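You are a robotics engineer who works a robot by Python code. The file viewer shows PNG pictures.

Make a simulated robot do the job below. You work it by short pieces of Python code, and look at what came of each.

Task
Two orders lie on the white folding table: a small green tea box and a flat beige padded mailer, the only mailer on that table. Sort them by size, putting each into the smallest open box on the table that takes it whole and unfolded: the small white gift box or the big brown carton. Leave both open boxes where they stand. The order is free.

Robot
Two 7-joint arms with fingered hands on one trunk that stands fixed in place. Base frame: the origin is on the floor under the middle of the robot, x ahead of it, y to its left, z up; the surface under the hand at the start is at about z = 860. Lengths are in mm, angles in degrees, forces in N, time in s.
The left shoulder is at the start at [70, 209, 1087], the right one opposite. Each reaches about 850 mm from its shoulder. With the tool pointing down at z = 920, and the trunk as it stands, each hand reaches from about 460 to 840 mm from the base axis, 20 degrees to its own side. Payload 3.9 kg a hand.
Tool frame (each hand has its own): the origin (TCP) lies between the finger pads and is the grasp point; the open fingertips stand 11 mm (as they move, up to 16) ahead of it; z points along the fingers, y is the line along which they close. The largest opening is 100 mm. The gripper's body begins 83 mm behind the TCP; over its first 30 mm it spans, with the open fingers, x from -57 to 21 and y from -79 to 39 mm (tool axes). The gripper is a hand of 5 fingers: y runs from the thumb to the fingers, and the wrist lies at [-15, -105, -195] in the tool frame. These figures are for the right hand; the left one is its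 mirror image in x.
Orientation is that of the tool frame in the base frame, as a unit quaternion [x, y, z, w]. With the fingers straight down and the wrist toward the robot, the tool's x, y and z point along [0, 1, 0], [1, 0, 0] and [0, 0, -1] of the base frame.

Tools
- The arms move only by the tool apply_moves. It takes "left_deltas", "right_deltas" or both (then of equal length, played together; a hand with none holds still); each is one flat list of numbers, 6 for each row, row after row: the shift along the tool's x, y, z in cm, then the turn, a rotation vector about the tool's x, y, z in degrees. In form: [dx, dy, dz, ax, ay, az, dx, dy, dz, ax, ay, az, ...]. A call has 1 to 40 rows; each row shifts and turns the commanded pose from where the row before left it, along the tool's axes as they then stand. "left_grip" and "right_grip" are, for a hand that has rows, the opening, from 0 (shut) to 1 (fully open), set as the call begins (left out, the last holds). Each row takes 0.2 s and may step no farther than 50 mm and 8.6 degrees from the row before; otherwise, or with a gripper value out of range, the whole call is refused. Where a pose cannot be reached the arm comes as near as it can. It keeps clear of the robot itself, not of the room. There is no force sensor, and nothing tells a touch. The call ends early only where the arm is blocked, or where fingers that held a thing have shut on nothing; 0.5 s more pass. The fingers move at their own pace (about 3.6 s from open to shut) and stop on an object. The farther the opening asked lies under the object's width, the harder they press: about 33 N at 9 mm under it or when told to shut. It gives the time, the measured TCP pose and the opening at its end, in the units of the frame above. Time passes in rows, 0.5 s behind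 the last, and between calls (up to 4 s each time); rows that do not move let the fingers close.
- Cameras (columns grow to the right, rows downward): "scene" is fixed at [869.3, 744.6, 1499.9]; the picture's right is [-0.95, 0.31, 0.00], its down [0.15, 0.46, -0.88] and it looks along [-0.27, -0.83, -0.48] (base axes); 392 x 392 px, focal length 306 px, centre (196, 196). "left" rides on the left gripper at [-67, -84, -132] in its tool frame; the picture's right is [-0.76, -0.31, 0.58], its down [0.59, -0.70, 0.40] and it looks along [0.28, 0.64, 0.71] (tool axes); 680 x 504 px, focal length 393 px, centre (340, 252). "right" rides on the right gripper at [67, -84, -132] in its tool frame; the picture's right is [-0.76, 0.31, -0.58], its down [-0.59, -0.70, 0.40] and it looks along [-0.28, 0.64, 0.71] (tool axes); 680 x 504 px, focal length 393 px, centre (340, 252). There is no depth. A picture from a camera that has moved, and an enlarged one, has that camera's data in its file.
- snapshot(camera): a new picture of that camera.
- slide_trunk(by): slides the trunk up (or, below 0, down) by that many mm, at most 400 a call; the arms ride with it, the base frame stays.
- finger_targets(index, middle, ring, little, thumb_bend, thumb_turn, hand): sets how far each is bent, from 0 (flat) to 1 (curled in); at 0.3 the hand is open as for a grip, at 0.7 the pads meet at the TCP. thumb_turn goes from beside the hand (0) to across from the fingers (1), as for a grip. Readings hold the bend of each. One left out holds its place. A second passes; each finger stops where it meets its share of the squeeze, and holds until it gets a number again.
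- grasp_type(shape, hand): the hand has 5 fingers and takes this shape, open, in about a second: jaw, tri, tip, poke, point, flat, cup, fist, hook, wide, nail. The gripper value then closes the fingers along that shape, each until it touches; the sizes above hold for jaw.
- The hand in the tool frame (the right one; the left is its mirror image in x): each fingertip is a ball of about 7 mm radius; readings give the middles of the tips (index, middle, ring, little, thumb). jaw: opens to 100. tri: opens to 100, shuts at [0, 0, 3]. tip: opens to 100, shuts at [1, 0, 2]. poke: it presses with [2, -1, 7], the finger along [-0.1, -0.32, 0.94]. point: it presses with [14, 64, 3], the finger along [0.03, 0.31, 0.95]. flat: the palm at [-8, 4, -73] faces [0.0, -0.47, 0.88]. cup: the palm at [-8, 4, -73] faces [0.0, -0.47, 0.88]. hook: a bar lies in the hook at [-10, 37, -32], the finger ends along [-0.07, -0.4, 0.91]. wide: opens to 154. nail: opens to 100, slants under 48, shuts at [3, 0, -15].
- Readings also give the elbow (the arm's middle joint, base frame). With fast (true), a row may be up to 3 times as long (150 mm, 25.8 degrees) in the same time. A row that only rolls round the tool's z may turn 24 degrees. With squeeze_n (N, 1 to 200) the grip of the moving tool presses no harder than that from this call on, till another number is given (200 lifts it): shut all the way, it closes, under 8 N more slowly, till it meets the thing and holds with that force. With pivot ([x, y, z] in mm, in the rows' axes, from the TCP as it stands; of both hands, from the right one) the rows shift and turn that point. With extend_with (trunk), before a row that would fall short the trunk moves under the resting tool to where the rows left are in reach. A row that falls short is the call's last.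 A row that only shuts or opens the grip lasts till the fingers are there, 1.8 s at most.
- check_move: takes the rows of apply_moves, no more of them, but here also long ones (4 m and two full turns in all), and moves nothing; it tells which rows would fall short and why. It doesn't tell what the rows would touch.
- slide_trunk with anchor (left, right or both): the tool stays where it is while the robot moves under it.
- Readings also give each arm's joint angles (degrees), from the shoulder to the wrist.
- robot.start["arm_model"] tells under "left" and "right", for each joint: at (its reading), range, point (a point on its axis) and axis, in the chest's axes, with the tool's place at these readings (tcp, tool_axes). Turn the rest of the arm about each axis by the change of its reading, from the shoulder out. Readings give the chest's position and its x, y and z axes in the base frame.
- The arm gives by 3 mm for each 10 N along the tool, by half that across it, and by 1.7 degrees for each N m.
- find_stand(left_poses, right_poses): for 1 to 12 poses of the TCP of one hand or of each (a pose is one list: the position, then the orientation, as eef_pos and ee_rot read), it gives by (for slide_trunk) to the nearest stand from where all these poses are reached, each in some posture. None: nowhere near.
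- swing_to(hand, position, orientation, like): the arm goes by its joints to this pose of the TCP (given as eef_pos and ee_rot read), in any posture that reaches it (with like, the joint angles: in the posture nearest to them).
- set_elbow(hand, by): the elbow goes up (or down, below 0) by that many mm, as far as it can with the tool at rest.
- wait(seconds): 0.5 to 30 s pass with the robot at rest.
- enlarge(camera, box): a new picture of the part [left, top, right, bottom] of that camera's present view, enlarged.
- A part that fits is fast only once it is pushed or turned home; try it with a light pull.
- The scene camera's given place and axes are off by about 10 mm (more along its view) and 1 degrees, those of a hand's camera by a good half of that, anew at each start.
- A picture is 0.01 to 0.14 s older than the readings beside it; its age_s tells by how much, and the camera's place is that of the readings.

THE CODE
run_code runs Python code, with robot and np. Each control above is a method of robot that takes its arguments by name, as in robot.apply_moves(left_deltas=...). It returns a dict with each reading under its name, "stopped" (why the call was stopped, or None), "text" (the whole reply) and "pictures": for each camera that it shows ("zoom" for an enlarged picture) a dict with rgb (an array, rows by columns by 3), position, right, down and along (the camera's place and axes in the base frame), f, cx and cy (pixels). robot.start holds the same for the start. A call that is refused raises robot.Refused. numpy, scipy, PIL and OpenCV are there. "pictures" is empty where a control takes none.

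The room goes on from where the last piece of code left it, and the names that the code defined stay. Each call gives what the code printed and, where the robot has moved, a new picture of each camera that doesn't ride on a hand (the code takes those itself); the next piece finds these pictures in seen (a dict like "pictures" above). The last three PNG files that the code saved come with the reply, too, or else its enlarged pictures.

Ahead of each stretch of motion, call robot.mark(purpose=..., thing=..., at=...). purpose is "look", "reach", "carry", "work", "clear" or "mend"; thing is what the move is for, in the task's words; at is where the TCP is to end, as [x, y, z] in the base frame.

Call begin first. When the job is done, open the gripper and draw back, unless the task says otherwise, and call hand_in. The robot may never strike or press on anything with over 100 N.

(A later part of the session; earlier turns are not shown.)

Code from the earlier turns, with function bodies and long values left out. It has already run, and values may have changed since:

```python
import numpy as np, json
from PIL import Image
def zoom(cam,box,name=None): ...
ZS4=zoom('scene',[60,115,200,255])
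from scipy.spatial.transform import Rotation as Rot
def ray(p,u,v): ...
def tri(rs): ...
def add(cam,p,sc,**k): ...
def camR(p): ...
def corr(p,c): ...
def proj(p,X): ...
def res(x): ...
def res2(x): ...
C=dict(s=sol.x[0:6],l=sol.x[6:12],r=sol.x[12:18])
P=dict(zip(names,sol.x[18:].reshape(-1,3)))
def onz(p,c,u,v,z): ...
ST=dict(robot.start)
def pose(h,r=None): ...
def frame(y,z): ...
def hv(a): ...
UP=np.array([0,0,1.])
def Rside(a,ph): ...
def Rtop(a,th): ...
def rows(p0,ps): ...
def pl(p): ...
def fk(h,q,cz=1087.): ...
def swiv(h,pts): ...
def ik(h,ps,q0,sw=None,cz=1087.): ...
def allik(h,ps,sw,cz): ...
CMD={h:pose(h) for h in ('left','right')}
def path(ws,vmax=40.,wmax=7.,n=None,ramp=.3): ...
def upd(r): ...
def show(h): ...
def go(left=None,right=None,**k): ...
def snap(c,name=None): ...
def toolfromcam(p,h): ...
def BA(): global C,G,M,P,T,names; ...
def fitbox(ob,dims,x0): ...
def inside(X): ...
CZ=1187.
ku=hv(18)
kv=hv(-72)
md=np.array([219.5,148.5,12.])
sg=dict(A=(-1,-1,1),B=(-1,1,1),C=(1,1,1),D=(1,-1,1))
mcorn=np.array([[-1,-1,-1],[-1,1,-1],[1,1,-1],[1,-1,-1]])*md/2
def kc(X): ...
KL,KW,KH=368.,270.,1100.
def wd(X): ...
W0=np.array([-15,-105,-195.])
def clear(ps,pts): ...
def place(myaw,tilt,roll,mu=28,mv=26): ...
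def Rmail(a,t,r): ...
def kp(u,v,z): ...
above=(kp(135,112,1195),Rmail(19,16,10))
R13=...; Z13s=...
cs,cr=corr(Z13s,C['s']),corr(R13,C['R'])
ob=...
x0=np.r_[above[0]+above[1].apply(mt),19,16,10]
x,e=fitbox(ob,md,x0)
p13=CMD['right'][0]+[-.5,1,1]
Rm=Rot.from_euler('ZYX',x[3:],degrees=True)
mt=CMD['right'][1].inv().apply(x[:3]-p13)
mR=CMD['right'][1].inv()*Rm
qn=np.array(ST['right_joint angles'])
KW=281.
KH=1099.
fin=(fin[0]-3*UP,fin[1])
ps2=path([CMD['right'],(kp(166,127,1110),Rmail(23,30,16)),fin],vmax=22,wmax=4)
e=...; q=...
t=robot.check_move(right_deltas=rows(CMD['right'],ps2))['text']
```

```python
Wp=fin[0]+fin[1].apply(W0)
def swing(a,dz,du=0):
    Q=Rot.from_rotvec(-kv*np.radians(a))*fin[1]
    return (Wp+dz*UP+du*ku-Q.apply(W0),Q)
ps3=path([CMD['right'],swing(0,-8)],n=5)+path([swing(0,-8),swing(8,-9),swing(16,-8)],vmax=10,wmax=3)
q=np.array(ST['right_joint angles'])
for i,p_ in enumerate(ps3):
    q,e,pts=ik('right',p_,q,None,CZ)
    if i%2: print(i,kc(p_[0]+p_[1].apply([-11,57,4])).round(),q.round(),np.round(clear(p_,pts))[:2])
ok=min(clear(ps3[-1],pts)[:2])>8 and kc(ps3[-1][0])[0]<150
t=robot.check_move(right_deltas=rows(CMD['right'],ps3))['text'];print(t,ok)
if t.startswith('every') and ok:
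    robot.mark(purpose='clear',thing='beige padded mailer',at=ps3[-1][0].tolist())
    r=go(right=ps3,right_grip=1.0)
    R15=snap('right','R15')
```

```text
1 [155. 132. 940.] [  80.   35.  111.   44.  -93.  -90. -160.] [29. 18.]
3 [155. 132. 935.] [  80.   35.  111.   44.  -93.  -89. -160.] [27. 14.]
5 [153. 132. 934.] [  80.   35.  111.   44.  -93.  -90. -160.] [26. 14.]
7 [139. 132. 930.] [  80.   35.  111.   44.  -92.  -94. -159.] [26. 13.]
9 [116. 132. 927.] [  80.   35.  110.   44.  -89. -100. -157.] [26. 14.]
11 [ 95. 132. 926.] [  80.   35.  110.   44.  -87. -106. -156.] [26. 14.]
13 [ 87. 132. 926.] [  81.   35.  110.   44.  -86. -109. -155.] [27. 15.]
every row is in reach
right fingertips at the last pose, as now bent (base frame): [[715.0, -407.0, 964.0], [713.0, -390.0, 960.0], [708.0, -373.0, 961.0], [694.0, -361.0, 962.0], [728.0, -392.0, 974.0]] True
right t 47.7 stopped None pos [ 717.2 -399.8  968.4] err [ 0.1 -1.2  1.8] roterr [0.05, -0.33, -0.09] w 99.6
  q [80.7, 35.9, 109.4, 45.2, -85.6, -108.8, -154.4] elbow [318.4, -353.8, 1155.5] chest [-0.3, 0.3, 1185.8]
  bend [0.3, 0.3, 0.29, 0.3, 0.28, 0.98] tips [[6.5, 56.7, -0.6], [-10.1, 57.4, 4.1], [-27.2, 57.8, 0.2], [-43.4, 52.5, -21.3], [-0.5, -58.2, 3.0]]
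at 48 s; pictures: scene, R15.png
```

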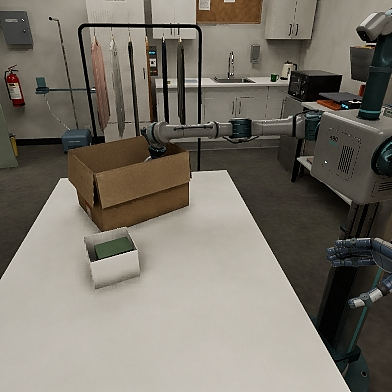

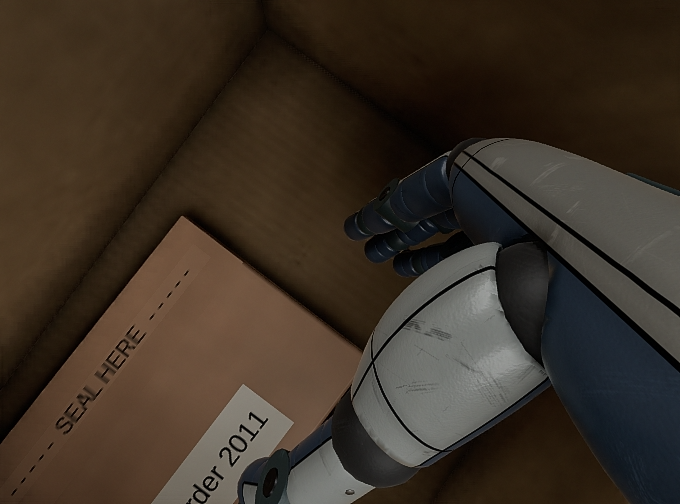

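```python
a,b=onz(R15,'R',243,383,876),onz(R15,'R',294,421,876);print('label side',np.linalg.norm(a-b),np.linalg.norm(P['l2']-P['l3']),'corner',kc(onz(R15,'R',182,215,875)))
end=(kp(-30,80,1250),swing(-8,0)[1])
ps4=path([CMD['right'],(kp(132,128,1110),swing(8,0)[1]),(kp(100,118,1215),swing(0,0)[1]),end],vmax=36,wmax=6)
q=np.array(ST['right_joint angles']);mn=1e9
for i,p_ in enumerate(ps4):
    q,e,pts=ik('right',p_,q,None,CZ);c_=clear(p_,pts)[:2];mn=min(mn,*c_);print(np.round(c_),end=' ')
t=robot.check_move(right_deltas=rows(CMD['right'],ps4))['text'];print(t)
if t.startswith('every') and mn>12:
    robot.mark(purpose='clear',thing='beige padded mailer',at=end[0].tolist())
    r=go(right=ps4)
    R16=snap('right','R16')
    Z16=zoom('scene',[50,110,230,300]);Image.fromarray(Z16['rgb']).resize((784,784),Image.LANCZOS).save('Z16.png')
    Z17=zoom('scene',[60,115,200,255]);Image.fromarray(np.hstack([ZS4['rgb'],Z17['rgb']])).save('cmp.png')
```

```text
label side 40.176151782452685 39.743193150518394 corner [137.1 242.3 875. ]
[29. 19.] [31. 32.] [38. 53.] [37. 78.] [ 40. 103.] [ 51. 126.] [ 59. 150.] [ 70. 174.] [ 79. 197.] [ 76. 220.] [ 74. 242.] [ 78. 263.] [ 84. 280.] [ 89. 290.] [ 92. 293.] every row is in reach
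right fingertips at the last pose, as now bent (base frame): [[528.0, -418.0, 1203.0], [528.0, -402.0, 1197.0], [522.0, -387.0, 1194.0], [502.0, -372.0, 1203.0], [575.0, -380.0, 1300.0]]
right t 51.2 stopped None pos [ 549.7 -397.2 1252.1] err [0.  0.2 2.1] roterr [-0.08, 0.04, -0.02] w 99.6
  q [101.0, 74.2, 117.1, 101.3, -52.5, -130.8, -123.3] elbow [169.2, -479.5, 1223.9] chest [0.4, 0.6, 1186.2]
  bend [0.3, 0.3, 0.29, 0.3, 0.28, 0.98] tips [[6.5, 56.7, -0.6], [-10.1, 57.4, 4.1], [-27.2, 57.8, 0.2], [-43.4, 52.5, -21.3], [-0.5, -58.2, 3.0]]
at 51 s; pictures: scene, R16.png, Z16.png, cmp.png
```

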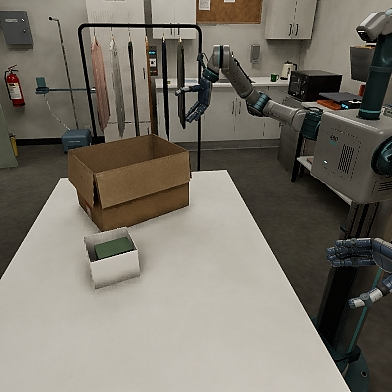

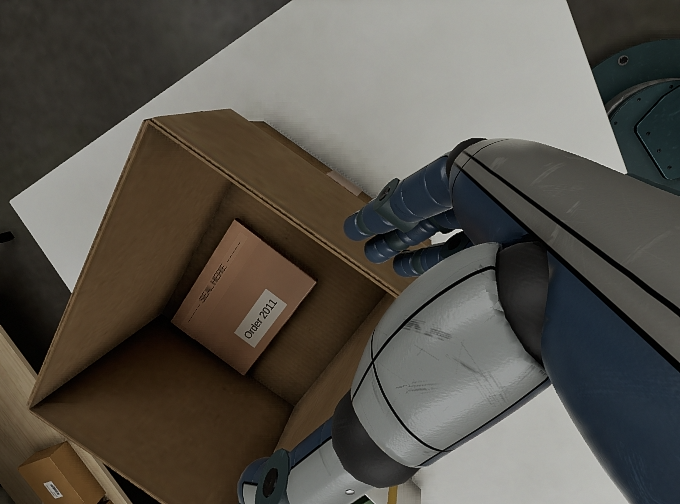

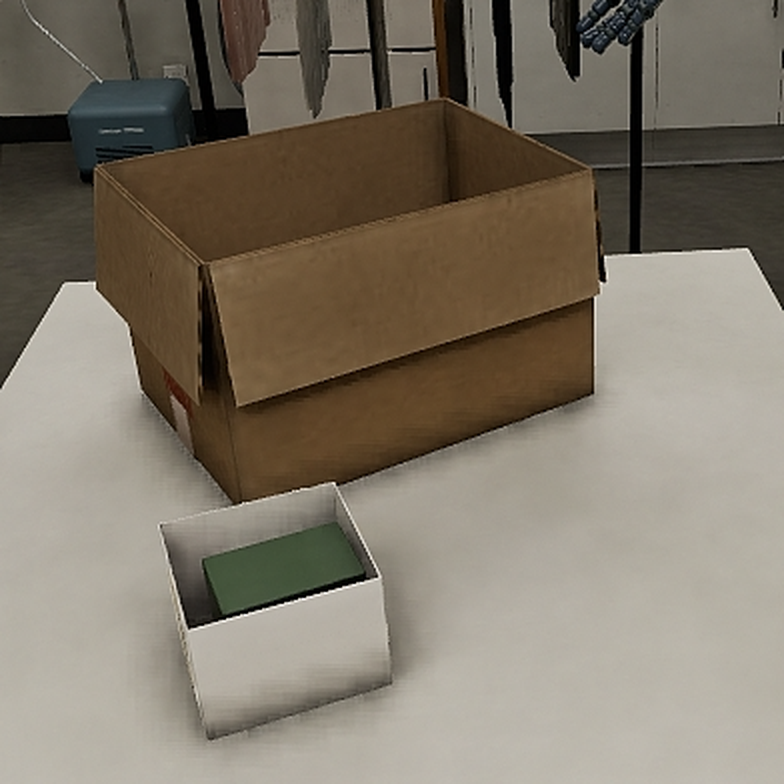

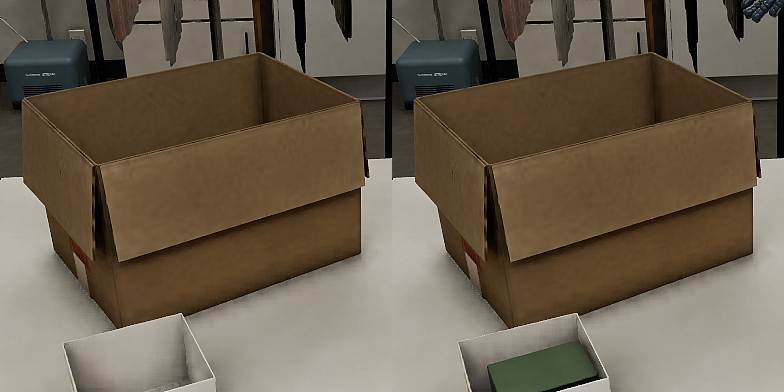

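Request:
hand_in()

```text
Handed in.
```

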